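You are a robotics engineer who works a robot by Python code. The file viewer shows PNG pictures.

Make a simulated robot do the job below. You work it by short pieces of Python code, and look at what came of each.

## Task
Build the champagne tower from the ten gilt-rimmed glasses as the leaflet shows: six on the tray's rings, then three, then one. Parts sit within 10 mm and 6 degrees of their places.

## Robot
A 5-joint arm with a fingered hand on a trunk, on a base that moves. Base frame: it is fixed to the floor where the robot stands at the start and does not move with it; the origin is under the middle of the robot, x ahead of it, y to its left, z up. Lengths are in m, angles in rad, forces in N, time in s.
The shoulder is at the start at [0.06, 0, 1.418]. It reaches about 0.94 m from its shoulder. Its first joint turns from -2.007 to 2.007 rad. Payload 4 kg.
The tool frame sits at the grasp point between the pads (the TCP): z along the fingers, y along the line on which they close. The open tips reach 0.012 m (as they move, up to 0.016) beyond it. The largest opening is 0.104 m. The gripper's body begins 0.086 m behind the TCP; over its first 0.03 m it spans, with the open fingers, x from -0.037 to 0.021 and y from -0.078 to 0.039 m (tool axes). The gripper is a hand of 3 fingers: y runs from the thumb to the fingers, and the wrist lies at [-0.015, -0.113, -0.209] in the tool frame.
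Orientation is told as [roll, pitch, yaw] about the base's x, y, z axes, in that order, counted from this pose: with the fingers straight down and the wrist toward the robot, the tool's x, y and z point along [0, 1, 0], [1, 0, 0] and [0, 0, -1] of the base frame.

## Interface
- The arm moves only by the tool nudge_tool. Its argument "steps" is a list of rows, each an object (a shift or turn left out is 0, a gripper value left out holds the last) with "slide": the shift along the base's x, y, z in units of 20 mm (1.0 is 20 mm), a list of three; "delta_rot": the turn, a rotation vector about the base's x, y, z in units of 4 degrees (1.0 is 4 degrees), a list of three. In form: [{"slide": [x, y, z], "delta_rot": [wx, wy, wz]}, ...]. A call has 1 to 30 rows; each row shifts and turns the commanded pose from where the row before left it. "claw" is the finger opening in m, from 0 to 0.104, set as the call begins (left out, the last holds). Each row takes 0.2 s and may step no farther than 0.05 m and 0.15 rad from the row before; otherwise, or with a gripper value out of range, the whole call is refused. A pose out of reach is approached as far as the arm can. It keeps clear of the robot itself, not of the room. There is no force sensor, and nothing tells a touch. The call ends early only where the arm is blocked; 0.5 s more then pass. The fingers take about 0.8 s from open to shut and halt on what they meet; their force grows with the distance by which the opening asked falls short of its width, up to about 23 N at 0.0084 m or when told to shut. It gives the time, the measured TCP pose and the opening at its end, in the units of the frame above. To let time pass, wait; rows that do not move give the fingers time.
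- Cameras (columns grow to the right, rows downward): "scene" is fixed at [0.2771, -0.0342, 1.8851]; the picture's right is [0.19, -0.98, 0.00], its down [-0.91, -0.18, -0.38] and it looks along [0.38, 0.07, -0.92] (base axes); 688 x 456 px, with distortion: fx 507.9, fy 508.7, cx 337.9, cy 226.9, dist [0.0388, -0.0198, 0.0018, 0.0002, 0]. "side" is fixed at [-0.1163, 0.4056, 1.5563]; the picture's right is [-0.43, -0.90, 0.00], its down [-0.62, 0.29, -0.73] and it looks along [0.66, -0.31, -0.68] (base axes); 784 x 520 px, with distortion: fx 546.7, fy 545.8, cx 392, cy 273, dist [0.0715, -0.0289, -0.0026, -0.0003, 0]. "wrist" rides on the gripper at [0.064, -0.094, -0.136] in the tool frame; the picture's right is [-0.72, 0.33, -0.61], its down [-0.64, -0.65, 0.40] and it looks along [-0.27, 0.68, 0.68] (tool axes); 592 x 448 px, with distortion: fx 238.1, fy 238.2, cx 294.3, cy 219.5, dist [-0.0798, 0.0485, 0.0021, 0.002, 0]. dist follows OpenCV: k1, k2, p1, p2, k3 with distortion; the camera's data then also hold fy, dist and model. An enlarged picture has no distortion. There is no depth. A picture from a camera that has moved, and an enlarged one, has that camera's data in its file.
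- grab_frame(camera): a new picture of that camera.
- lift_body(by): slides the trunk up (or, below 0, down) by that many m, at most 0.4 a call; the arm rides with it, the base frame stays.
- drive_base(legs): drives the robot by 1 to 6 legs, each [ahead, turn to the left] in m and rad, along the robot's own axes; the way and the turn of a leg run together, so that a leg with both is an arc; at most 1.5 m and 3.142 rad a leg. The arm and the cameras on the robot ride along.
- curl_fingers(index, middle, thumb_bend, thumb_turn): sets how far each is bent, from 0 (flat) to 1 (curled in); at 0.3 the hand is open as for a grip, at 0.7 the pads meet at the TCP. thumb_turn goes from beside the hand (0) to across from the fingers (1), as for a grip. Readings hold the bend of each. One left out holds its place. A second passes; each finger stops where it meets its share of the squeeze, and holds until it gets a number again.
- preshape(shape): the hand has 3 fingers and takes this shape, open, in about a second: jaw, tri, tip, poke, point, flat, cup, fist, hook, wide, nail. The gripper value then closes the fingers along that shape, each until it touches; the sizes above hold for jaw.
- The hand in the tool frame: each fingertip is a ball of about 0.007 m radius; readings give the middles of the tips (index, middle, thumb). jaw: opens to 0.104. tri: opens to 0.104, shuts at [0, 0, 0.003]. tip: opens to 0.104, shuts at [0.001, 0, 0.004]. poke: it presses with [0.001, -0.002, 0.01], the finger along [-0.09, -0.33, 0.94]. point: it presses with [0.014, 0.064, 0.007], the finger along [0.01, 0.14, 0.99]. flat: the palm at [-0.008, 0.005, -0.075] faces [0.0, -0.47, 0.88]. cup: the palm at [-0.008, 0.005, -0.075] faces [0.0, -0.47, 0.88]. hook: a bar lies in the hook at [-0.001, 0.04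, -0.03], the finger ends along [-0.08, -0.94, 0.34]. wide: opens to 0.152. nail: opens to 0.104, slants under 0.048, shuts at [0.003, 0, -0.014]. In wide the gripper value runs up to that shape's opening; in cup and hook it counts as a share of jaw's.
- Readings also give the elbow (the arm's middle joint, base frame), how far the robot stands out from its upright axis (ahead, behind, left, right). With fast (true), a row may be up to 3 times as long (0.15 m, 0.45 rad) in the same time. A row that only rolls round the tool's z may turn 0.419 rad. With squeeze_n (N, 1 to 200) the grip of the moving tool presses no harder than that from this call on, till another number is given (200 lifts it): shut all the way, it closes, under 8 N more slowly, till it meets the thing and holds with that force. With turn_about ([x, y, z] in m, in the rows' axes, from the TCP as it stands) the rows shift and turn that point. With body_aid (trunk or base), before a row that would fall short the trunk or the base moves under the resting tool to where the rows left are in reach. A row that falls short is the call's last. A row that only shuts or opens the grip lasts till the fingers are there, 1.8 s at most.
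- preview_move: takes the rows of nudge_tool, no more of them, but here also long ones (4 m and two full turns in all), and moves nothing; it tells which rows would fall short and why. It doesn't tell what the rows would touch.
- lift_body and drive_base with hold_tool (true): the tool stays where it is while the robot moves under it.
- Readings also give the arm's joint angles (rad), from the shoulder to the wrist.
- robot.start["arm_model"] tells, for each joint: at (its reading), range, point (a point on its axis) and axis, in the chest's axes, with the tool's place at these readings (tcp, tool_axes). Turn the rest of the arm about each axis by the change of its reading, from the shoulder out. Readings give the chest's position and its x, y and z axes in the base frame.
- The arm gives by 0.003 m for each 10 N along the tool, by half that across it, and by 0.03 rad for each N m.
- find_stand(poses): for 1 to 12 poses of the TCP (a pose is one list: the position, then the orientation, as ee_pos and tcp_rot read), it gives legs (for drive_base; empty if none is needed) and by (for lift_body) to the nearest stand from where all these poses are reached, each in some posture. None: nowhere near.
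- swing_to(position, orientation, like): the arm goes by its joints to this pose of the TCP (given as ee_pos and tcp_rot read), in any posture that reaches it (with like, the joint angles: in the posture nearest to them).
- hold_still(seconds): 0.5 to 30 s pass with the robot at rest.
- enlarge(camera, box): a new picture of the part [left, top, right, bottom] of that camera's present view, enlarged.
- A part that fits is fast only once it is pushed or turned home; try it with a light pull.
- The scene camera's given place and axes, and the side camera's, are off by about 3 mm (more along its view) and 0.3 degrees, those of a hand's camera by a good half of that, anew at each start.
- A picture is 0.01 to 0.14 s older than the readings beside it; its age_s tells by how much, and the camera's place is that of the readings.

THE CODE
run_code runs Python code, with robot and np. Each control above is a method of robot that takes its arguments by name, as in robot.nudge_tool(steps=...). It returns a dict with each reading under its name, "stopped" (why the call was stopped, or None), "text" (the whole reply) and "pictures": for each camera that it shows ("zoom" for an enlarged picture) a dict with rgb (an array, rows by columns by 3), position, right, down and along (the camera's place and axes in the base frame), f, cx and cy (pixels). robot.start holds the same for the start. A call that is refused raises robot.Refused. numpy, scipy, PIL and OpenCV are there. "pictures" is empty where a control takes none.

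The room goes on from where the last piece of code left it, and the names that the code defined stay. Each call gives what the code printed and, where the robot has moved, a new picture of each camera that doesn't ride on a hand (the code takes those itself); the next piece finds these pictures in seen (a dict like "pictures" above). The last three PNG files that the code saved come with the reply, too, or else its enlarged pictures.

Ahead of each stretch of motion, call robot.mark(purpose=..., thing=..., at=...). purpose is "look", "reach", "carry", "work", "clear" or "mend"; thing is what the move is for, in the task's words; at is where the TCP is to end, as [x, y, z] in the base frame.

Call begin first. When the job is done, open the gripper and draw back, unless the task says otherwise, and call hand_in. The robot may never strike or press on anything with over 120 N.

Request:
begin()

```text
The code runs in /workdir/runs/start0.
time_s: 0.0
ee_pos: [0.3441, 0.0288, 0.9559]
tcp_rot: [0.053, -0.491, -0.013]
gripper_width: 0.1036
shape: jaw
bend: [0.3, 0.3, 0.3, 0.97]
fingertips: [[0.006, 0.0583, 0.0037], [-0.0108, 0.0583, 0.0041], [-0.0002, -0.059, 0.0021]]
joint angles: [-0.035, 1.684, 0.0, 2.328, 0.0, -2.011, 0.052]
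elbow: [0.3946, 0.0124, 1.3414]
trunk travel left (down, up): [-0.931, 0.059]
robot x, y, heading: [0.0005, 0.0012, -0.0]
stands out: [0.465, 0.286, 0.326, 0.326]
chest position: [-0.0002, 0.0003, 1.4182]
chest axes: [[1.0, 0.0, 0.0], [0.0, 1.0, -0.0001], [0.0, 0.0001, 1.0]]
at 0 s; pictures: scene, side
```

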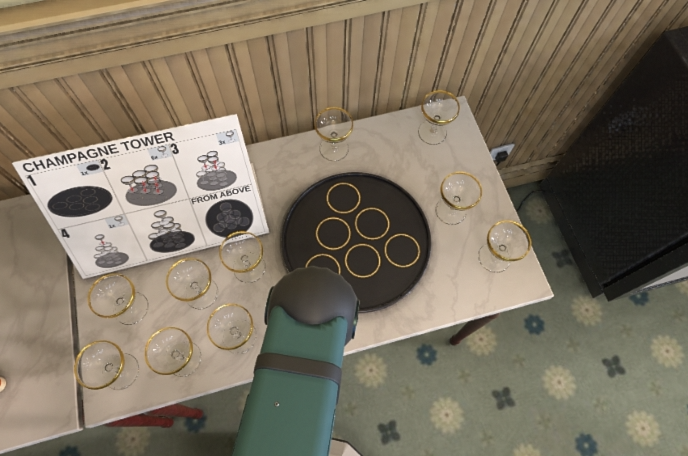

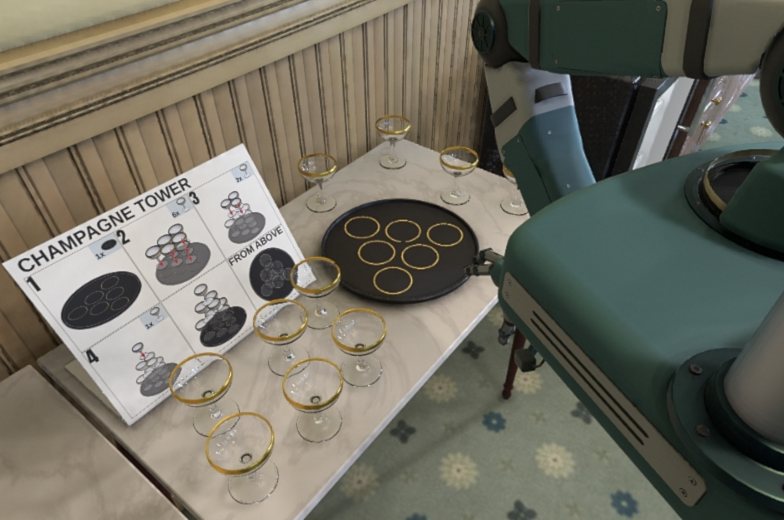

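```python
import pprint
st=robot.start
for k,v in st.items():
    if k!='pictures': print(k, ':', v)
for k,v in st['pictures'].items():
    print(k,{a:b for a,b in v.items() if a!='rgb'})
from PIL import Image
r=robot.enlarge(camera='scene',box=[0,100,280,290])
print(r['text'])
Image.fromarray(r['pictures']['zoom']['rgb']).save('a.png')
r=robot.enlarge(camera='side',box=[0,130,330,430])
Image.fromarray(r['pictures']['zoom']['rgb']).save('b.png')
print({a:b for a,b in r['pictures']['zoom'].items() if a!='rgb'}, r['pictures']['zoom']['rgb'].shape)
r=robot.grab_frame(camera='wrist')
Image.fromarray(r['pictures']['wrist']['rgb']).save('c.png')
print({a:b for a,b in r['pictures']['wrist'].items() if a!='rgb'})
```

```text
stopped : None
text : time_s: 0.0
ee_pos: [0.3441, 0.0288, 0.9559]
tcp_rot: [0.053, -0.491, -0.013]
gripper_width: 0.1036
shape: jaw
bend: [0.3, 0.3, 0.3, 0.97]
fingertips: [[0.006, 0.0583, 0.0037], [-0.0108, 0.0583, 0.0041], [-0.0002, -0.059, 0.0021]]
joint angles: [-0.035, 1.684, 0.0, 2.328, 0.0, -2.011, 0.052]
elbow: [0.3946, 0.0124, 1.3414]
trunk travel left (down, up): [-0.931, 0.059]
robot x, y, heading: [0.0005, 0.0012, -0.0]
stands out: [0.465, 0.286, 0.326, 0.326]
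chest position: [-0.0002, 0.0003, 1.4182]
chest axes: [[1.0, 0.0, 0.0], [0.0, 1.0, -0.0001], [0.0, 0.0001, 1.0]]
time_s : 0.0
ee_pos : [0.3441, 0.0288, 0.9559]
tcp_rot : [0.053, -0.491, -0.013]
gripper_width : 0.1036
shape : jaw
bend : [0.3, 0.3, 0.3, 0.97]
fingertips : [[0.006, 0.0583, 0.0037], [-0.0108, 0.0583, 0.0041], [-0.0002, -0.059, 0.0021]]
joint angles : [-0.035, 1.684, 0.0, 2.328, 0.0, -2.011, 0.052]
elbow : [0.3946, 0.0124, 1.3414]
trunk travel left (down, up) : [-0.931, 0.059]
robot x, y, heading : [0.0005, 0.0012, -0.0]
stands out : [0.465, 0.286, 0.326, 0.326]
chest position : [-0.0002, 0.0003, 1.4182]
chest axes : [[1.0, 0.0, 0.0], [0.0, 1.0, -0.0001], [0.0, 0.0001, 1.0]]
arm_model : {'at': [-0.03543, 1.68477, 0.0, 2.32827, 0.0, -2.0101, 0.05201], 'range': [[-1.95477, 1.95477], [-0.31416, 2.70526], [0.0, 0.0], [0.03491, 2.56563], [0.0, 0.0], [-2.00713, 2.00713], [-3.00197, 3.00197]], 'point': [[0.06, -0.0001, -0.0999], [0.06, -0.0001, 0.0001], [0.1611, 0.0035, -0.0115], [0.3927, 0.0117, -0.0756], [0.3299, 0.0095, -0.1773], [0.1455, 0.0029, -0.3325], [0.2091, 0.0052, -0.3618]], 'axis': [[0.0, 0.0001, -1.0], [-0.0354, 0.9994, 0.0001], [0.0, 0.0, 0.0], [-0.0354, 0.9994, 0.0001], [0.0, 0.0, 0.0], [-0.0354, 0.9994, 0.0001], [0.9075, 0.0322, -0.4188]], 'slides': [False, False, False, False, False, False, False], 'tcp': [0.3441, 0.0269, -0.4624], 'tool_axes': [[-0.0136, 0.9988, 0.0473], [0.8814, -0.0104, 0.4722], [0.4721, 0.0481, -0.8802]]}
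scene {'position': array([ 0.2771, -0.0342,  1.8851]), 'right': array([ 0.1935, -0.9811,  0.    ]), 'down': array([-0.9062, -0.1787, -0.3833]), 'along': array([ 0.3761,  0.0742, -0.9236]), 'f': 507.9, 'cx': 337.9, 'cy': 226.9, 'fy': 508.7, 'dist': array([ 0.0388, -0.0198,  0.0018,  0.0002,  0.    ]), 'model': 'radial', 'age_s': 0.099}
wrist {'position': array([0.1947, 0.0847, 1.0342]), 'right': array([ 0.0087, -0.7498,  0.6616]), 'down': array([-0.3755, -0.6157, -0.6928]), 'along': array([ 0.9268, -0.2424, -0.2869]), 'f': 238.1, 'cx': 294.3, 'cy': 219.5, 'fy': 238.2, 'dist': array([-0.0798,  0.0485,  0.0021,  0.002 ,  0.    ]), 'model': 'radial', 'age_s': 0.044}
side {'position': array([-0.1163,  0.4056,  1.5563]), 'right': array([-0.4268, -0.9044,  0.    ]), 'down': array([-0.6187,  0.292 , -0.7293]), 'along': array([ 0.6596, -0.3112, -0.6842]), 'f': 546.7, 'cx': 392.0, 'cy': 273.0, 'fy': 545.8, 'dist': array([ 0.0715, -0.0289, -0.0026, -0.0003,  0.    ]), 'model': 'radial', 'age_s': 0.07}
2.39 times; it has an f, cx and cy of its own
{'position': array([-0.1163,  0.4056,  1.5563]), 'right': array([-0.4268, -0.9044,  0.    ]), 'down': array([-0.6187,  0.292 , -0.7293]), 'along': array([ 0.6596, -0.3112, -0.6842]), 'f': 952.5, 'cx': 704.7, 'cy': 247.6, 'age_s': 0.07} (521, 784, 3)
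{'position': array([0.1947, 0.0847, 1.0342]), 'right': array([ 0.0087, -0.7498,  0.6616]), 'down': array([-0.3755, -0.6157, -0.6928]), 'along': array([ 0.9268, -0.2424, -0.2869]), 'f': 238.1, 'cx': 294.3, 'cy': 219.5, 'fy': 238.2, 'dist': array([-0.0798,  0.0485,  0.0021,  0.002 ,  0.    ]), 'model': 'radial', 'age_s': 0.044}
at 0 s; pictures: a.png, b.png, c.png
```

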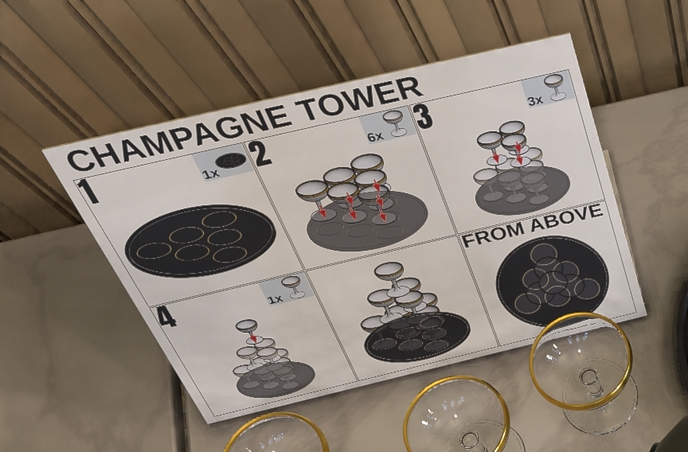

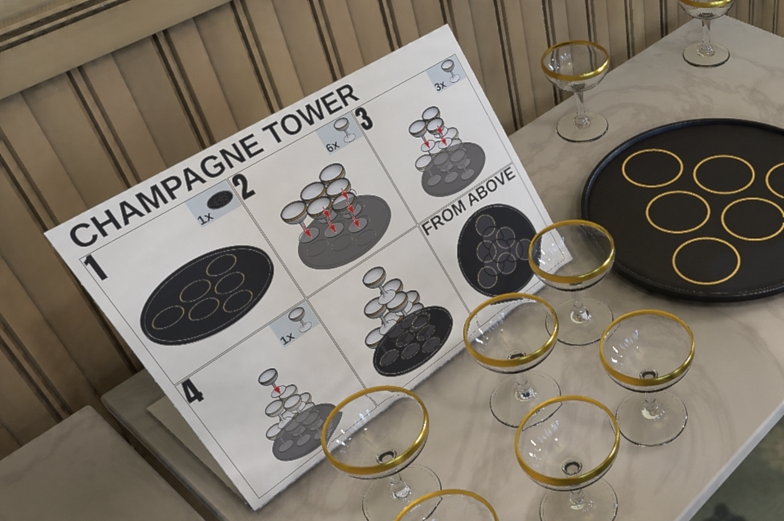

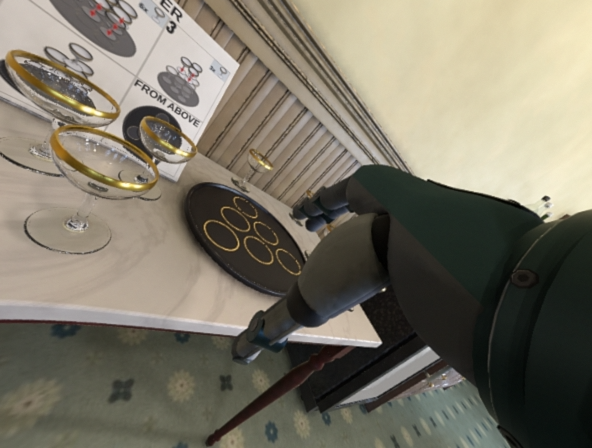

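```python
import cv2
def zoom(cam,box,name=None):
    r=robot.enlarge(camera=cam,box=box)
    p=r['pictures']['zoom']
    if name: Image.fromarray(p['rgb']).save(name)
    return p
z1=zoom('scene',[135,170,275,270],'a.png')
z2=zoom('side',[170,150,310,250],'b.png')
z3=zoom('side',[160,240,310,360],'c.png')
```

```text
at 0 s; pictures: a.png, b.png, c.png
```

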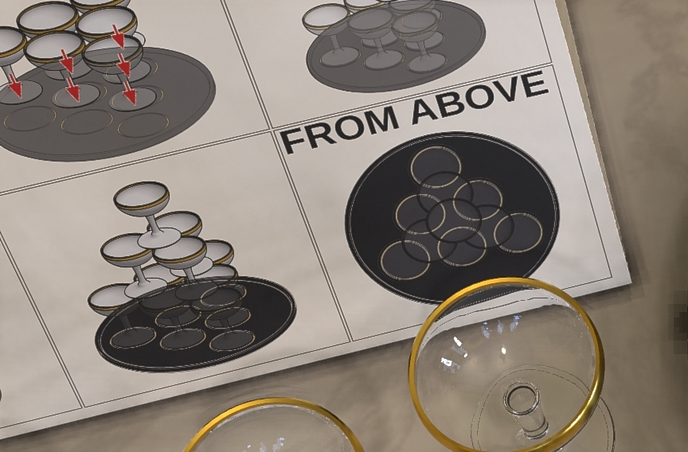

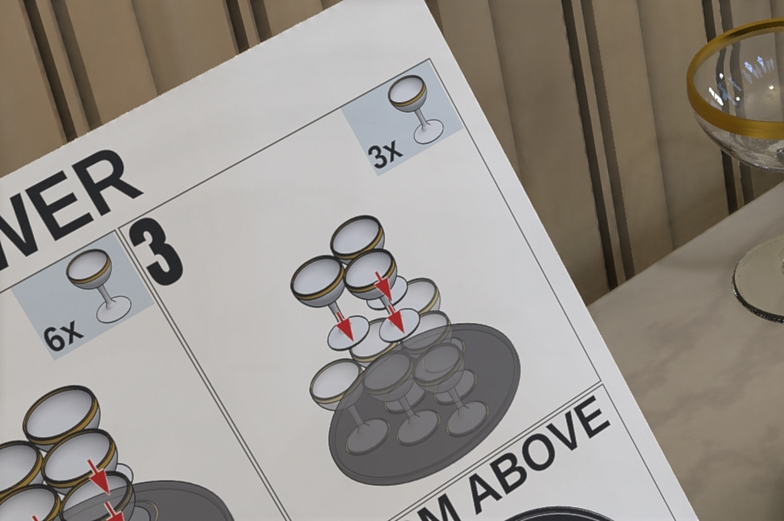

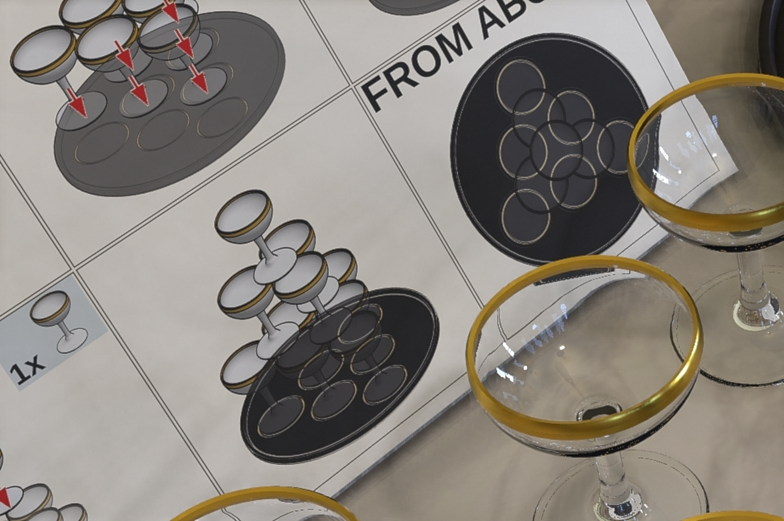

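```python
z4=zoom('side',[280,100,540,320],'a.png')
z5=zoom('side',[150,240,420,520],'b.png')
z6=zoom('scene',[270,80,560,320],'c.png')
```

```text
at 0 s; pictures: a.png, b.png, c.png
```

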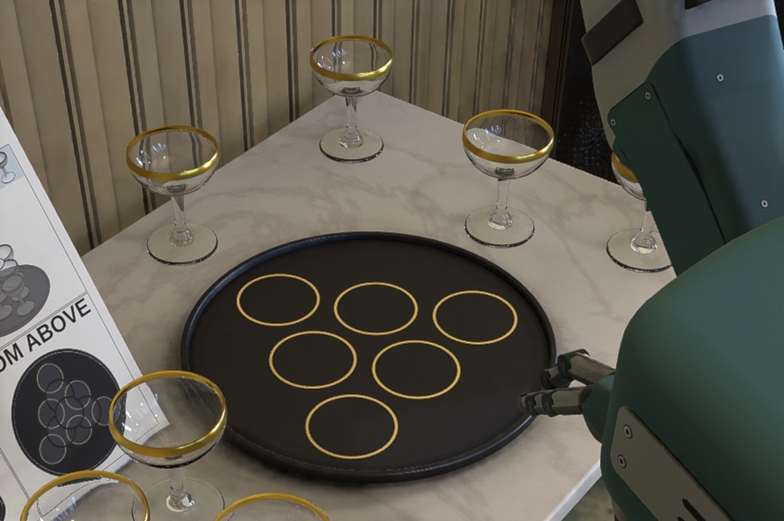

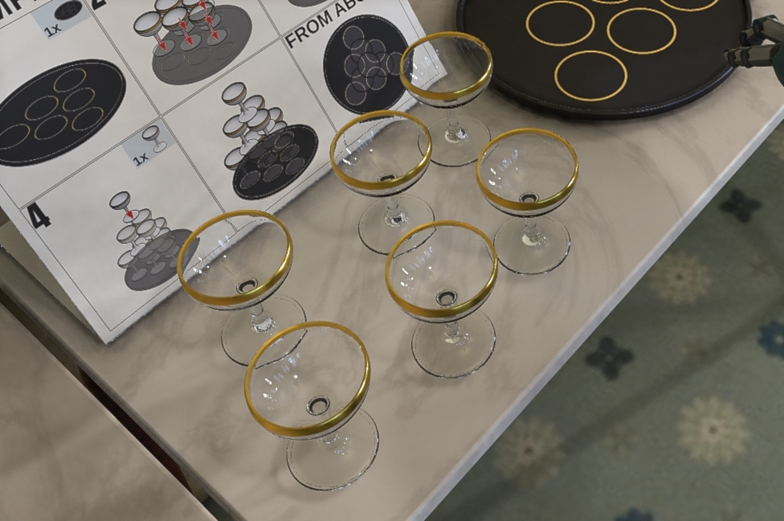

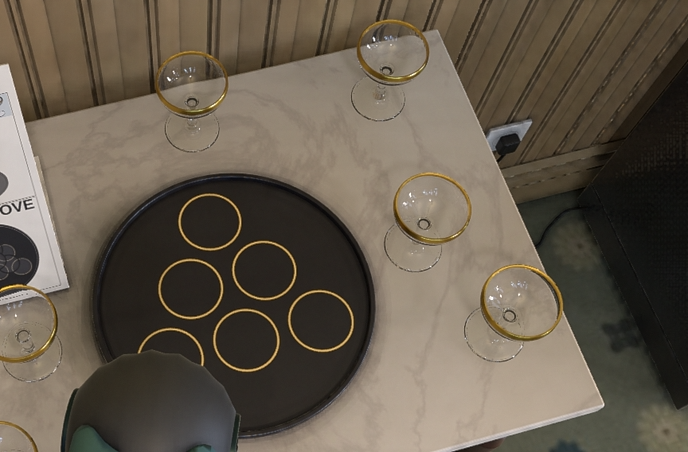

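```python
from scipy.optimize import least_squares
from scipy.spatial.transform import Rotation as Rot
def axes(c):
    M=np.array([c['right'],c['down'],c['along']],float)
    U,S,Vt=np.linalg.svd(M); return U@Vt
def proj(c,P):
    P=np.atleast_2d(P).astype(float)
    Q=(P-c['position'])@axes(c).T
    x=Q[:,0]/Q[:,2]; y=Q[:,1]/Q[:,2]
    if c.get('dist') is not None:
        k1,k2,p1,p2,k3=c['dist']; r2=x*x+y*y
        s=1+k1*r2+k2*r2*r2+k3*r2**3
        x,y=x*s+2*p1*x*y+p2*(r2+2*x*x), y*s+p1*(r2+2*y*y)+2*p2*x*y
    return np.c_[c['f']*x+c['cx'], c.get('fy',c['f'])*y+c['cy']]
def ray(c,uv):
    uv=np.atleast_2d(uv).astype(float)
    K=np.array([[c['f'],0,c['cx']],[0,c.get('fy',c['f']),c['cy']],[0,0,1]])
    d=c.get('dist'); d=np.zeros(5) if d is None else np.array(d,float)
    n=cv2.undistortPointsIter(uv.reshape(-1,1,2),K,d,None,None,(cv2.TERM_CRITERIA_COUNT|cv2.TERM_CRITERIA_EPS,50,1e-10)).reshape(-1,2)
    D=np.c_[n,np.ones(len(n))]@axes(c)
    return D/np.linalg.norm(D,axis=1)[:,None]
def onz(c,uv,z):
    D=ray(c,uv); t=(z-c['position'][2])/D[:,2]
    return c['position']+D*t[:,None]
def tri(obs):
    A=np.zeros((3,3));b=np.zeros(3)
    for c,uv in obs:
        d=ray(c,uv)[0]; M=np.eye(3)-np.outer(d,d); A+=M; b+=M@c['position']
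    P=np.linalg.solve(A,b)
    res=[np.linalg.norm(np.cross(ray(c,uv)[0],P-c['position'])) for c,uv in obs]
    return P,np.round(res,4)
SC=st['pictures']['scene']; SD=st['pictures']['side']
rims={'A':((99,364),(240,443)),'B':((169,350),(313,383)),'C':((230,326),(358,331)),'D':((111,294),(202,379)),'E':((189,279),(280,321)),'F':((241,251),(316,275)),
'G':((334,123),(317,165)),'H':((440,106),(393,124)),'I':((461,189),(459,157))}
for k,(a,b) in rims.items(): print(k,*tri([(SC,a),(SD,b)]))
rings={'r1':((344,198),(362,227)),'r2':((372,223),(403,230)),'r3':((402,250),(445,235)),'r4':((333,233),(376,252)),'r5':((362,260),(420,256)),'r6':((323,270),(393,280))}
for k,(a,b) in rings.items(): print(k,*tri([(SC,a),(SD,b)]))
feet={'A':((121,371),(253,481)),'G':((334,148),(321,203)),'H':((432,132),(392,161)),'I':((451,210),(455,196))}
for k,(a,b) in feet.items(): print(k,*tri([(SC,a),(SD,b)]))
```

```text
A [0.31748397 0.4300832  0.8896001 ] [0.0053 0.0053]
B [0.36702151 0.31055365 0.88859705] [0.0046 0.0046]
C [0.43434876 0.21054237 0.88427873] [0.0039 0.0039]
D [0.44940702 0.45732057 0.88529451] [0.0076 0.0076]
E [0.51065769 0.31809745 0.88334861] [0.0047 0.0047]
F [0.58780112 0.22908769 0.88629593] [0.0055 0.0055]
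G [0.93769334 0.10214421 0.88123452] [0.005 0.005]
H [ 1.0300937  -0.13362889  0.88456291] [0.0045 0.0045]
I [ 0.82189868 -0.20410204  0.88527549] [0.0038 0.0038]
r1 [0.80027012 0.05192121 0.78242806] [0.0033 0.0033]
r2 [ 0.74719305 -0.025382    0.78585588] [0.0037 0.0037]
r3 [ 0.6956501  -0.1045428   0.78169271] [0.0039 0.0039]
r4 [0.70528903 0.05967875 0.78469877] [0.0036 0.0036]
r5 [ 0.65212435 -0.01867689  0.78628149] [0.0042 0.0042]
r6 [0.61248531 0.06378892 0.78362853] [0.0042 0.0042]
A [0.31722642 0.4305052  0.78361874] [0.0051 0.0051]
G [0.93439679 0.10287892 0.77730921] [0.004 0.004]
H [ 1.02909322 -0.13214556  0.77830367] [0.0027 0.0027]
I [ 0.82144736 -0.20417639  0.77662213] [0.0031 0.0031]
at 0 s; pictures: none, as the robot has not moved
```

```python
z=zoom('side',[420,135,500,215],'a.png')
z=zoom('side',[450,230,590,390],'b.png')
z=zoom('wrist',[0,40,220,270],'c.png')
```

```text
at 0 s; pictures: a.png, b.png, c.png
```

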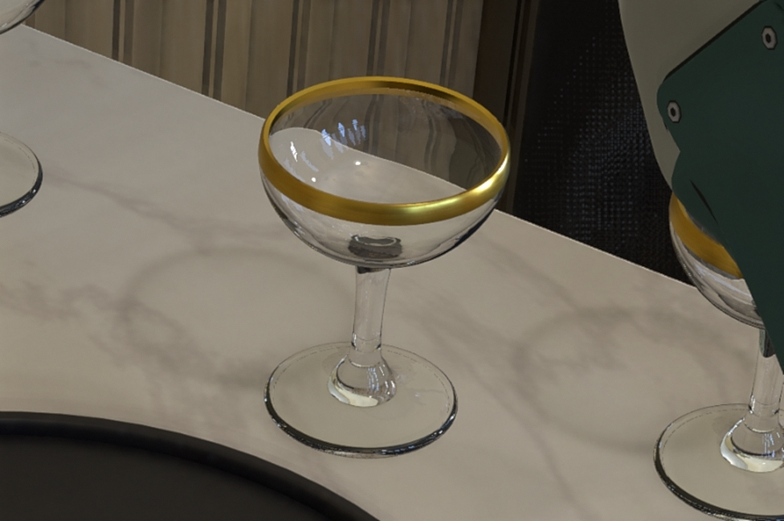

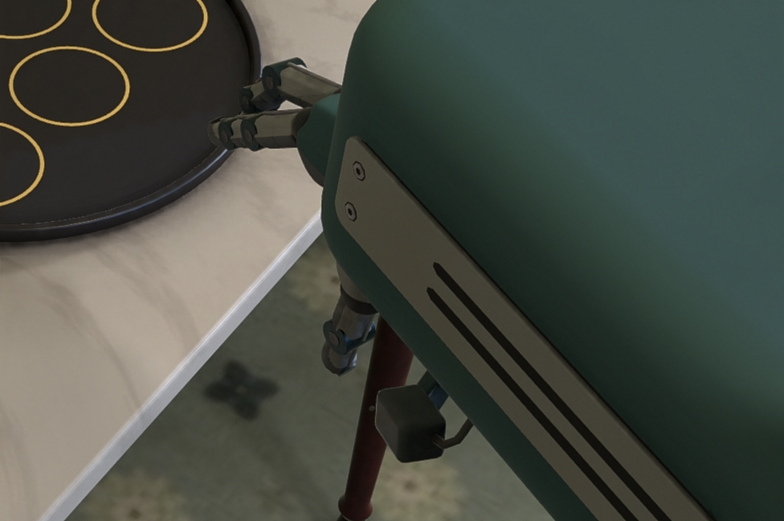

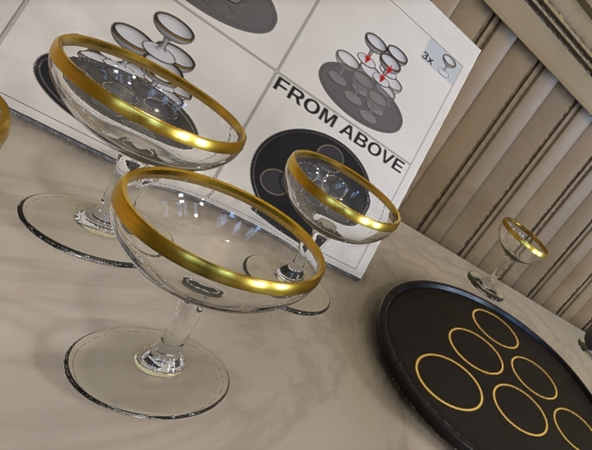

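```python
z=zoom('wrist',[210,150,430,380],'a.png')
z=zoom('scene',[380,220,688,456],'b.png')
z=zoom('scene',[60,300,400,456],'c.png')
for uv in [(85,428),(552,296),(465,97),(300,367),(72,265)]:
    print(uv,onz(SC,uv,0.777))
for uv in [(453,343),(605,300),(540,188),(688,275),(350,445),(200,412)]:
    print(uv,onz(SC,uv,0.0))
print(onz(SD,(505,398),0))
```

```text
(85, 428) [[0.2028704  0.46851802 0.777     ]]
(552, 296) [[ 0.65794388 -0.44366423  0.777     ]]
(465, 97) [[ 1.1558251  -0.20172513  0.777     ]]
(300, 367) [[0.39907913 0.07149658 0.777     ]]
(72, 265) [[0.52027011 0.62936149 0.777     ]]
(453, 343) [[ 0.67632675 -0.38424319  0.        ]]
(605, 300) [[ 0.94861105 -0.92429808  0.        ]]
(540, 188) [[ 1.37691502 -0.66724361  0.        ]]
(688, 275) [[ 1.11018075 -1.23100961  0.        ]]
(350, 445) [[ 0.26925577 -0.07745148  0.        ]]
(200, 412) [[0.27223039 0.45224236 0.        ]]
[[ 0.67176775 -0.38233937  0.        ]]
at 0 s; pictures: a.png, b.png, c.png
```

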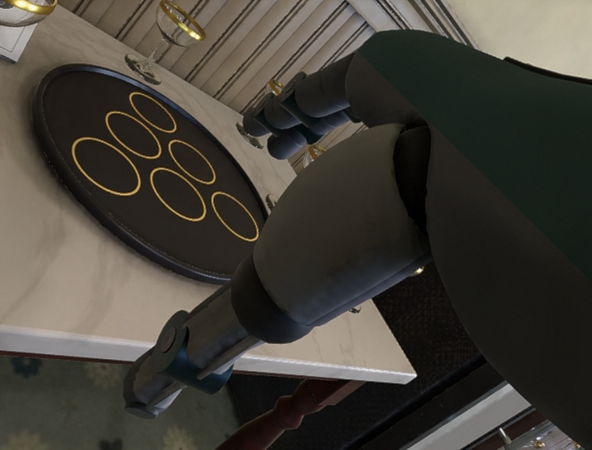

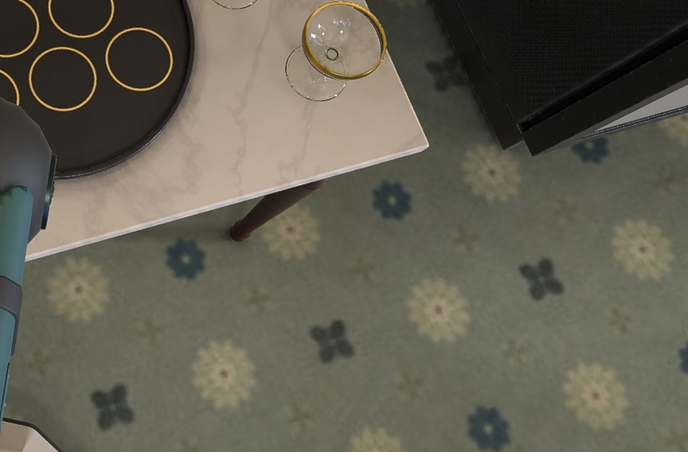

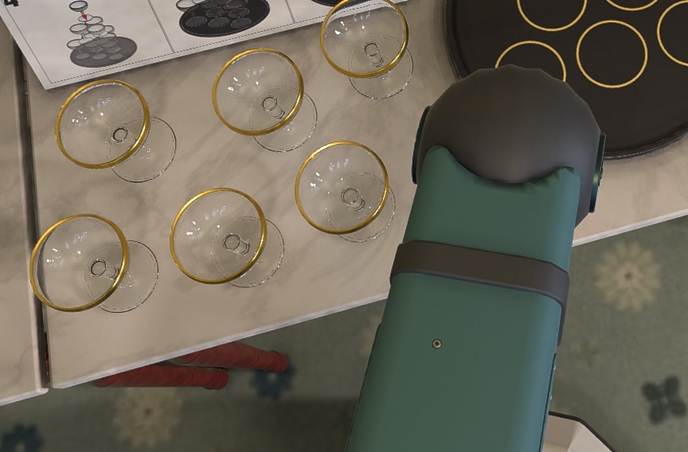

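```python
WR0=st['pictures']['wrist']
G0={'A':(0.3175,0.430),'B':(0.367,0.3105),'C':(0.434,0.2105),'D':(0.449,0.457),'E':(0.5107,0.318),'F':(0.588,0.229),'G':(0.9377,0.102),'H':(1.030,-0.1336),'I':(0.822,-0.204)}
G0['J']=tuple(onz(SC,(509,240),0.885)[0,:2]); print(G0['J'])
R0={'r1':(0.800,0.052),'r2':(0.747,-0.025),'r3':(0.6957,-0.1045),'r4':(0.705,0.0597),'r5':(0.652,-0.0187),'r6':(0.6125,0.0638)}
def circ(c,R,z,n=90):
    t=np.linspace(0,2*np.pi,n,endpoint=False)
    return np.c_[c[0]+R*np.cos(t),c[1]+R*np.sin(t),np.full(n,z)]
def zoom_on(camname,cam,P,margin=1.35,minw=None):
    uv=proj(cam,P); H,W=cam['rgb'].shape[:2]
    c=(uv.min(0)+uv.max(0))/2; s=(uv.max(0)-uv.min(0))*margin
    w=max(s[0],s[1]*W/H,W/6.0); h=w*H/W
    l=np.clip(c[0]-w/2,0,W-w); t=np.clip(c[1]-h/2,0,H-h)
    return zoom(camname,[int(round(l)),int(round(t)),int(round(l+w)),int(round(t+h))])
Z={}
for camname,cam in (('scene',SC),('side',SD),('wrist',WR0)):
    for k,c in list(G0.items())+list(R0.items()):
        zz=0.885 if k in G0 else 0.784
        P=circ(c,0.046,zz)
        Q=(P.mean(0)-cam['position'])@axes(cam).T
        uv=proj(cam,P.mean(0))[0]; H,W=cam['rgb'].shape[:2]
        if Q[2]<=0 or abs(Q[0]/Q[2])>1.3 or not(0<uv[0]<W and 0<uv[1]<H): continue
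        Z[camname,k]=zoom_on(camname,cam,P)
def gold(img):
    hsv=cv2.cvtColor(img,cv2.COLOR_RGB2HSV).astype(int)
    return (hsv[...,0]>=12)&(hsv[...,0]<=35)&(hsv[...,1]>125)&(hsv[...,2]>45)
def sheet(imgs,cols,w=392):
    ims=[cv2.resize(i,(w,int(w*2/3)),interpolation=cv2.INTER_AREA) for i in imgs]
    while len(ims)%cols: ims.append(np.zeros_like(ims[0]))
    return np.vstack([np.hstack(ims[i:i+cols]) for i in range(0,len(ims),cols)])
for camname,fn in (('scene','a.png'),('side','b.png'),('wrist','c.png')):
    L=[]
    for (cn,k),p in Z.items():
        if cn!=camname: continue
        im=p['rgb'].copy(); m=gold(im); im[m]=(0.5*im[m]+np.array([127,0,127])).astype(np.uint8)
        cv2.putText(im,k,(10,50),0,2,(255,0,0),3); L.append(im)
    Image.fromarray(sheet(L,4)).save(fn)
```

```text
(np.float64(0.7248968639867126), np.float64(-0.31216203833734696))
at 0 s; pictures: a.png, b.png, c.png
```

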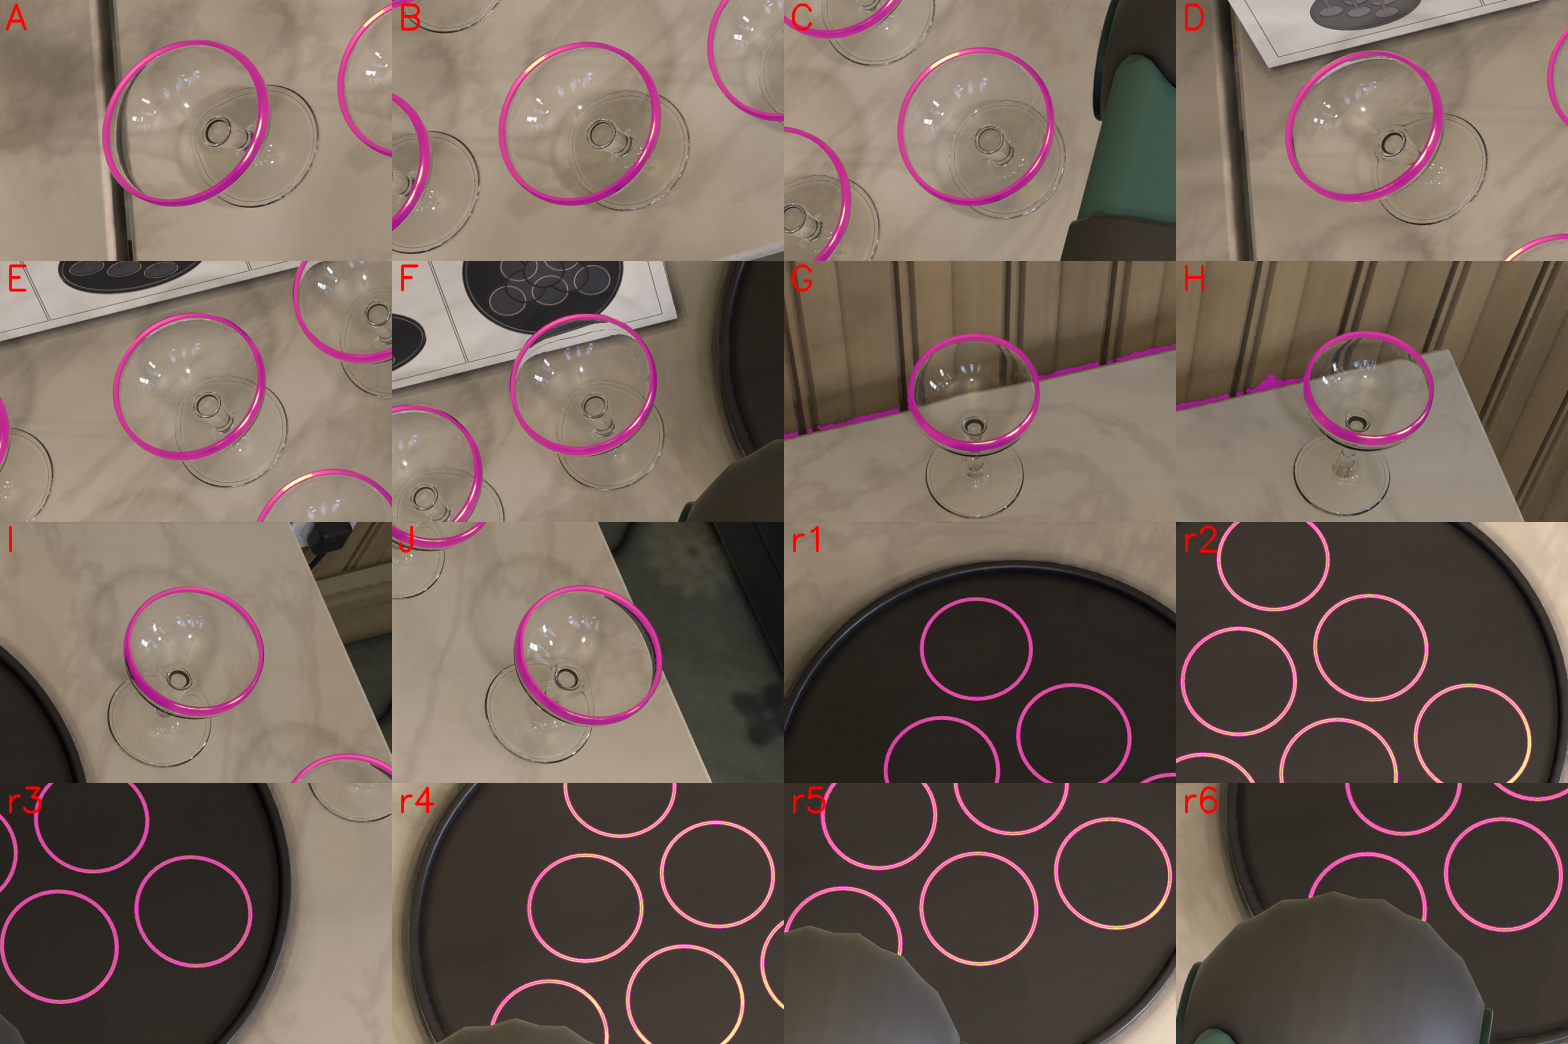

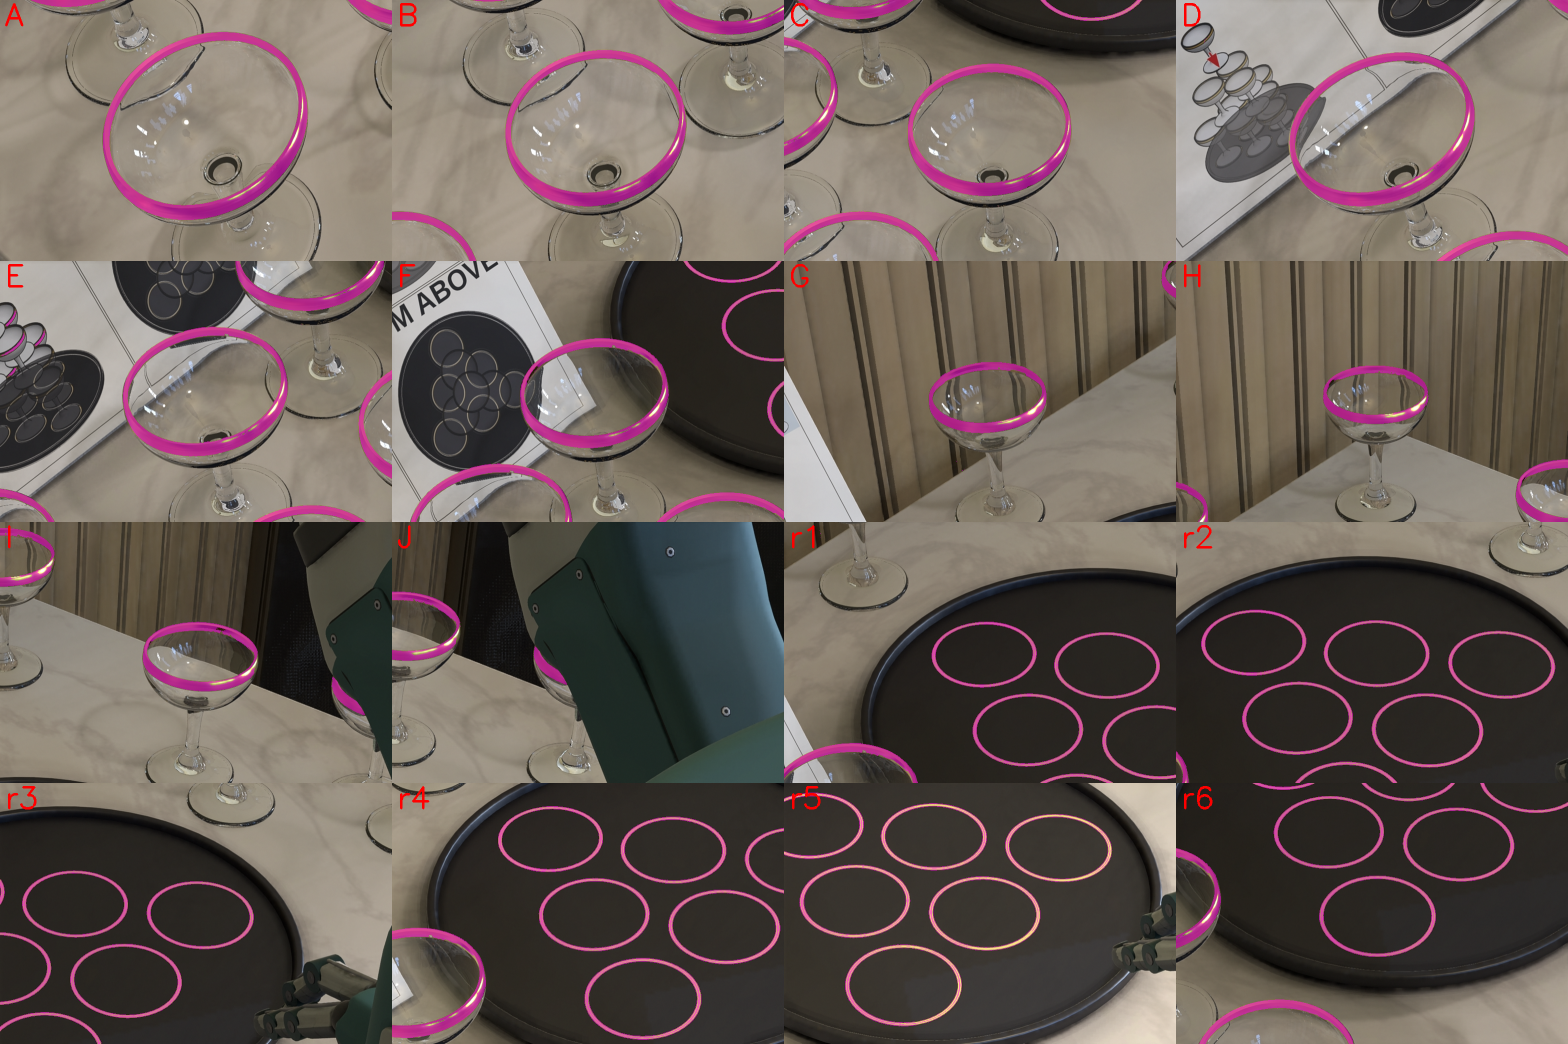

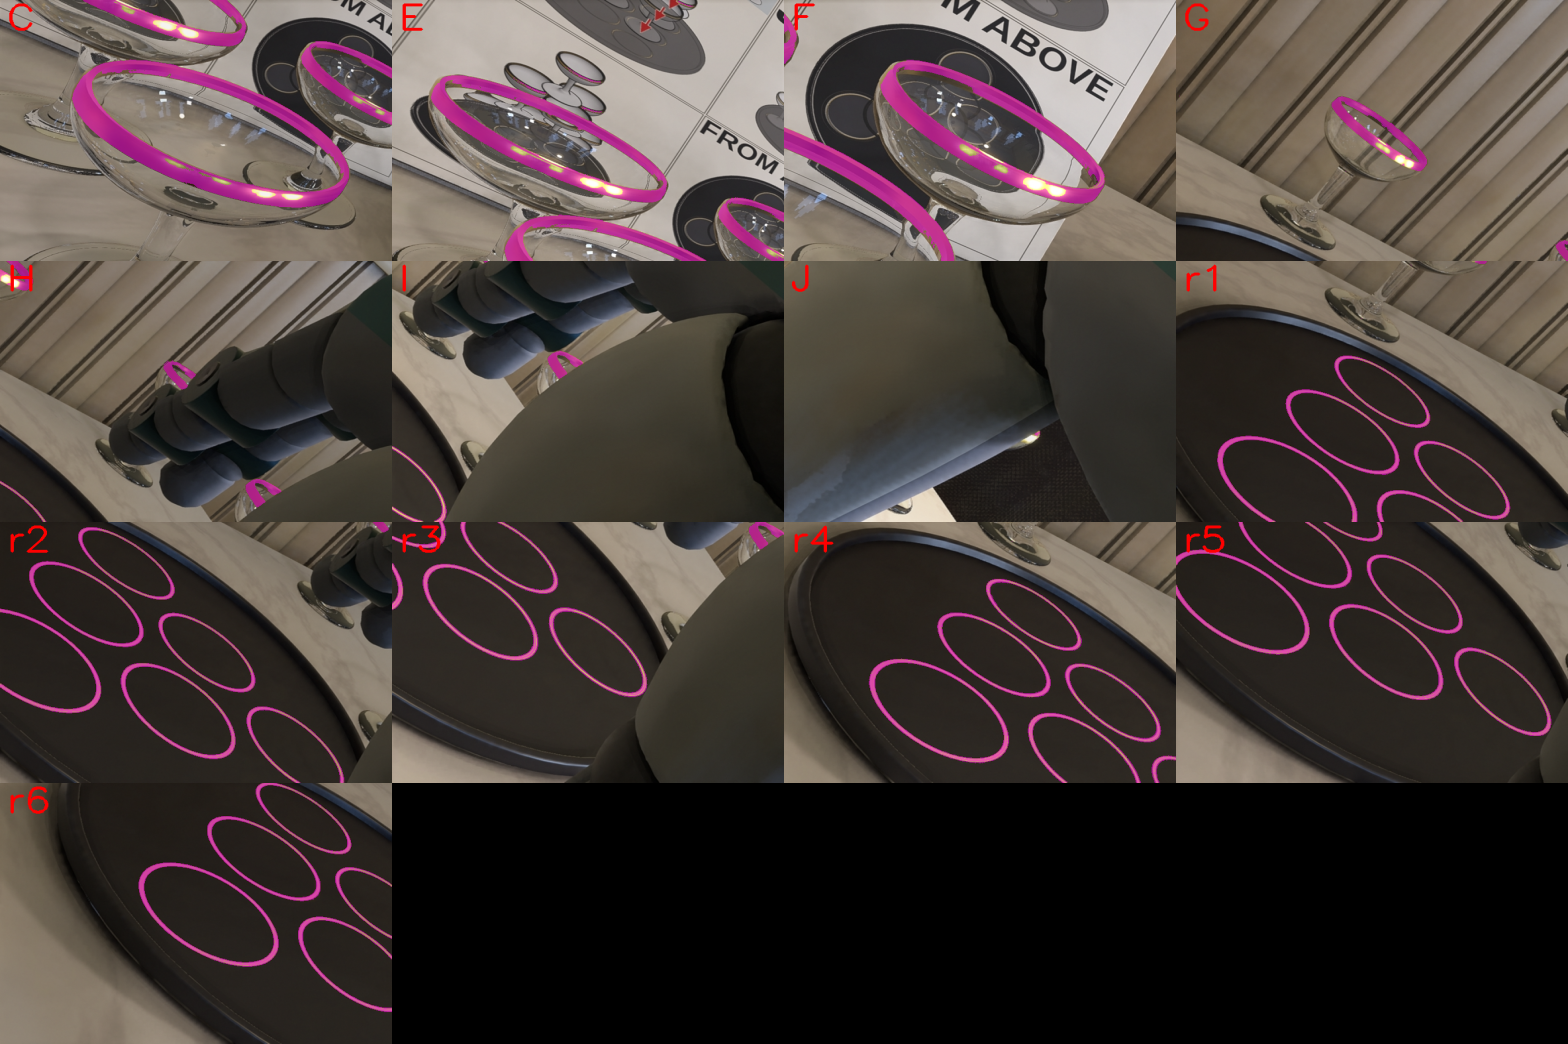

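```python
from scipy.ndimage import map_coordinates, label
def outer_pts(p,c,ztop,R=0.044,hb=0.007,n=120,tol=0.006,cam=None):
    """outer edge of gold band, searched radially"""
    m=gold(p['rgb']).astype(float)
    m=cv2.GaussianBlur(m,(0,0),0.8)
    cam=cam or p
    P=np.vstack([circ(c,R,ztop),circ(c,R,ztop-hb)])
    uv=proj(cam,P); c0=uv.mean(0)
    hull=cv2.convexHull(uv.astype(np.float32)).reshape(-1,2)
    hull=np.vstack([hull,hull[:1]]); s=np.r_[0,np.cumsum(np.linalg.norm(np.diff(hull,axis=0),axis=1))]
    ss=np.linspace(0,s[-1],n,endpoint=False)
    B=np.c_[np.interp(ss,s,hull[:,0]),np.interp(ss,s,hull[:,1])]
    T=np.roll(B,-1,0)-np.roll(B,1,0); N=np.c_[T[:,1],-T[:,0]]; N/=np.linalg.norm(N,axis=1)[:,None]
    if np.mean(np.sum(N*(B-c0),1))<0: N=-N
    depth=((np.r_[c[0],c[1],ztop]-cam['position'])@axes(cam).T)[2]
    w=tol*p['f']/depth; t=np.arange(-w,w,0.5); out=[]
    H,W=m.shape
    for b,nn in zip(B,N):
        q=b+t[:,None]*nn
        if q[:,0].min()<0 or q[:,1].min()<0 or q[:,0].max()>W-1 or q[:,1].max()>H-1: continue
        v=map_coordinates(m,[q[:,1],q[:,0]],order=1)
        idx=np.where((v[:-1]>=0.5)&(v[1:]<0.5))[0]
        if len(idx)==0: continue
        i=idx[np.argmin(abs(t[idx]))]
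        tt=t[i]+0.5*(v[i]-0.5)/(v[i]-v[i+1]); out.append(b+tt*nn)
    return np.array(out).reshape(-1,2)
def ring_pts(p,c,z,R=0.0385,n=90,tol=0.007,cam=None):
    cam=cam or p
    im=p['rgb'].astype(float); g=im[...,0]-im[...,2]*0.8
    out=[]; H,W=g.shape
    rr=np.linspace(R-tol,R+tol,57)
    for a in np.linspace(0,2*np.pi,n,endpoint=False):
        q=proj(cam,np.c_[c[0]+rr*np.cos(a),c[1]+rr*np.sin(a),np.full(len(rr),z)])
        if q[:,0].min()<0 or q[:,1].min()<0 or q[:,0].max()>W-1 or q[:,1].max()>H-1: continue
        v=map_coordinates(g,[q[:,1],q[:,0]],order=1)
        b=np.percentile(v,20)
        if v.max()-b<40: continue
        w=np.clip(v-b-0.4*(v.max()-b),0,None)
        if w[0]>0 or w[-1]>0: continue
        out.append((q*w[:,None]).sum(0)/w.sum())
    return np.array(out).reshape(-1,2)
def camrays(p,uv):  # rays in camera axes
    return ray(p,uv)@axes(p).T
def corr(p,d):
    """camera with correction d (3 shift, 3 rot, in camera axes)"""
    A=axes(p); q=dict(p); q['position']=p['position']+d[:3]@A
    A2=Rot.from_rotvec(d[3:6]).as_matrix().T@A
    q['right'],q['down'],q['along']=A2; return q
def res_glass(pos,D,c,ztop,R,hb,dR=0.0006):
    # signed distance of ray from band's silhouette, in m across the ray
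    best=None
    for f in np.linspace(0,1,5):
        z=ztop-hb*f
        t=(z-pos[2])/D[:,2]; Q=pos[:2]+D[:,:2]*t[:,None]-np.array(c)
        r=np.linalg.norm(Q,axis=1); n=Q/r[:,None]
        T=np.c_[-n[:,1],n[:,0],np.zeros(len(n))]
        M=np.cross(T,D); M/=np.linalg.norm(M,axis=1)[:,None]
        e=(r-(R-dR*f))*abs(np.sum(M[:,:2]*n,1))
        best=e if best is None else np.minimum(best,e)
    return best
def res_ring(pos,D,c,z,R): return res_glass(pos,D,c,z,R,0,0)
skip={('side','J'),('wrist','H'),('wrist','I'),('wrist','J')}
gk=list(G0); rk=list(R0); cams=['scene','side','wrist']
x0=np.r_[np.zeros(18),0.888,0.044,0.007,0.784,0.0385,np.ravel([G0[k] for k in gk]),np.ravel([R0[k] for k in rk])]
def unpack(x):
    d={c:x[6*i:6*i+6] for i,c in enumerate(cams)}
    g={k:x[23+2*i:25+2*i] for i,k in enumerate(gk)}; r={k:x[43+2*i:45+2*i] for i,k in enumerate(rk)}
    return d,x[18:23],g,r
x=x0.copy()
for it,tol in enumerate((0.010,0.004,0.002)):
    d,(zt,R,hb,zr,Rr),g,r=unpack(x); OBS=[]
    for (cn,k),p in Z.items():
        if (cn,k) in skip: continue
        pc=corr(p,d[cn])
        uv=outer_pts(p,g[k],zt,R,hb,tol=tol,cam=pc) if k in g else ring_pts(p,r[k],zr,Rr,tol=max(tol,0.005),cam=pc)
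        if len(uv)>10: OBS.append((cn,k,p,camrays(p,uv)))
    def F(x,split=False):
        d,(zt,R,hb,zr,Rr),g,r=unpack(x); E=[]
        for cn,k,p,Dc in OBS:
            pc=corr(p,d[cn]); D=Dc@axes(pc)
            e=res_glass(pc['position'],D,g[k],zt,R,hb) if k in g else res_ring(pc['position'],D,r[k],zr,Rr)
            E.append(e)
        if split: return E
        E=np.concatenate(E)/0.0003; E=np.sign(E)*np.sqrt(2*np.log1p(E**2/2))*0.3
        pr=[d[c]/(np.array([.003,.003,.005,.005,.005,.005])*(0.55 if c=='wrist' else 1)) for c in cams]
        return np.r_[E,np.concatenate(pr)]
    s=least_squares(F,x,x_scale=0.001,max_nfev=30); x=s.x
d,(zt,R,hb,zr,Rr),g,r=unpack(x)
np.set_printoptions(precision=4,suppress=True,linewidth=160)
print(d); print('ztop,R,hb,zring,Rring',x[18:23]); print(g); print(r)
print([(o[0][:2],o[1],len(e),round(np.median(abs(e))*1000,2)) for o,e in zip(OBS,F(x,True))])
for a,b in ['12','23','14','46','25','45','24','35','56']:
    v=r['r'+a]-r['r'+b]; print(a,b,round(np.linalg.norm(v),4),round(np.degrees(np.arctan2(v[1],v[0])),1))
cov=np.linalg.inv(s.jac.T@s.jac); print(np.sqrt(np.diag(cov))[:27])
```

```text
{'scene': array([ 0.0006,  0.0005,  0.0046, -0.0044,  0.0041, -0.0033]), 'side': array([ 0.0008, -0.0016, -0.0029,  0.001 ,  0.0004,  0.0014]), 'wrist': array([-0.0004, -0.0002, -0.0005, -0.0018, -0.0009, -0.0007])}
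ztop,R,hb,zring,Rring [0.8918 0.0442 0.007  0.7874 0.0382]
{'A': array([0.317 , 0.4251]), 'B': array([0.3658, 0.3061]), 'C': array([0.4322, 0.2049]), 'D': array([0.4465, 0.4511]), 'E': array([0.5076, 0.3123]), 'F': array([0.5851, 0.2247]), 'G': array([0.9267, 0.0989]), 'H': array([ 1.0221, -0.1354]), 'I': array([ 0.8152, -0.2059]), 'J': array([ 0.7185, -0.3152])}
{'r1': array([0.7953, 0.0493]), 'r2': array([ 0.7436, -0.0291]), 'r3': array([ 0.6919, -0.1073]), 'r4': array([0.7017, 0.0549]), 'r5': array([ 0.65  , -0.0234]), 'r6': array([0.6082, 0.0606])}
[('sc', 'A', 120, np.float64(0.17)), ('sc', 'B', 119, np.float64(0.13)), ('sc', 'C', 115, np.float64(0.12)), ('sc', 'D', 120, np.float64(0.17)), ('sc', 'E', 120, np.float64(0.16)), ('sc', 'F', 120, np.float64(0.17)), ('sc', 'G', 119, np.float64(0.14)), ('sc', 'H', 119, np.float64(0.2)), ('sc', 'I', 120, np.float64(0.15)), ('sc', 'J', 120, np.float64(0.17)), ('sc', 'r1', 90, np.float64(0.02)), ('sc', 'r2', 90, np.float64(0.03)), ('sc', 'r3', 90, np.float64(0.04)), ('sc', 'r4', 90, np.float64(0.03)), ('sc', 'r5', 90, np.float64(0.05)), ('sc', 'r6', 45, np.float64(0.11)), ('si', 'A', 120, np.float64(0.14)), ('si', 'B', 120, np.float64(0.15)), ('si', 'C', 120, np.float64(0.16)), ('si', 'D', 120, np.float64(0.18)), ('si', 'E', 120, np.float64(0.22)), ('si', 'F', 120, np.float64(0.17)), ('si', 'G', 120, np.float64(0.15)), ('si', 'H', 120, np.float64(0.2)), ('si', 'I', 117, np.float64(0.21)), ('si', 'r1', 90, np.float64(0.05)), ('si', 'r2', 90, np.float64(0.04)), ('si', 'r3', 90, np.float64(0.04)), ('si', 'r4', 90, np.float64(0.07)), ('si', 'r5', 90, np.float64(0.02)), ('si', 'r6', 90, np.float64(0.08)), ('wr', 'C', 120, np.float64(0.19)), ('wr', 'E', 118, np.float64(0.1)), ('wr', 'F', 120, np.float64(0.15)), ('wr', 'G', 113, np.float64(0.16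)), ('wr', 'r1', 90, np.float64(0.05)), ('wr', 'r2', 90, np.float64(0.04)), ('wr', 'r3', 90, np.float64(0.03)), ('wr', 'r4', 90, np.float64(0.03)), ('wr', 'r5', 90, np.float64(0.03)), ('wr', 'r6', 90, np.float64(0.03))]
1 2 0.0939 56.6
2 3 0.0938 56.6
1 4 0.0938 -3.4
4 6 0.0937 -3.5
2 5 0.0938 -3.5
4 5 0.0938 56.6
2 4 0.0939 -63.5
3 5 0.0938 -63.5
5 6 0.0938 -63.5
[0.0018 0.0022 0.0034 0.0014 0.0013 0.002  0.0017 0.0015 0.0032 0.0006 0.0017 0.0015 0.0014 0.0015 0.002  0.0014 0.0015 0.0009 0.002  0.0002 0.0001 0.0023
 0.0002 0.0021 0.002  0.0021 0.0017]
at 0 s; pictures: none, as the robot has not moved
```

```python
DC={k:v.copy() for k,v in d.items()}; GP={k:v.copy() for k,v in g.items()}; RP={k:v.copy() for k,v in r.items()}
ZT,RG,HB,ZR,RR=x[18:23]; OBS0=OBS
def draw(im,cam,P,col=(255,0,0),closed=True,th=1):
    uv=proj(cam,P); cv2.polylines(im,[np.round(uv*16).astype(np.int32)],closed,col,th,cv2.LINE_AA,4)
def glass_overlay(im,cam,c,ztop,H=0.110,rf=0.0355):
    draw(im,cam,circ(c,RG,ztop)); draw(im,cam,circ(c,rf,ztop-H),(0,0,255))
    # profile marks in the plane facing the camera
    v=np.array(c)-cam['position'][:2]; v/=np.linalg.norm(v); n=np.array([-v[1],v[0]])
    for h in (0.01,0.02,0.03,0.04):
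        rr=RG*np.sqrt(max(1-(h/0.043)**2,0)); draw(im,cam,circ(c,rr,ztop-h),(0,255,0))
L=[]
for cn,cam,k in (('side',SD,'I'),('wrist',WR0,'C'),('scene',SC,'H')):
    P=np.vstack([circ(GP[k],0.046,ZT),circ(GP[k],0.04,0.78)])
    p=zoom_on(cn,cam,P,1.1); pc=corr(p,DC[cn])
    im=cv2.resize(p['rgb'],None,fx=2,fy=2,interpolation=cv2.INTER_CUBIC); q=dict(pc); q['f']=pc['f']*2; q['cx']=pc['cx']*2+.5; q['cy']=pc['cy']*2+.5
    glass_overlay(im,q,GP[k],ZT); L.append(im)
for im,fn in zip(L,'abc'): Image.fromarray(im).save(fn+'.png')
```

```text
at 0 s; pictures: a.png, b.png, c.png
```

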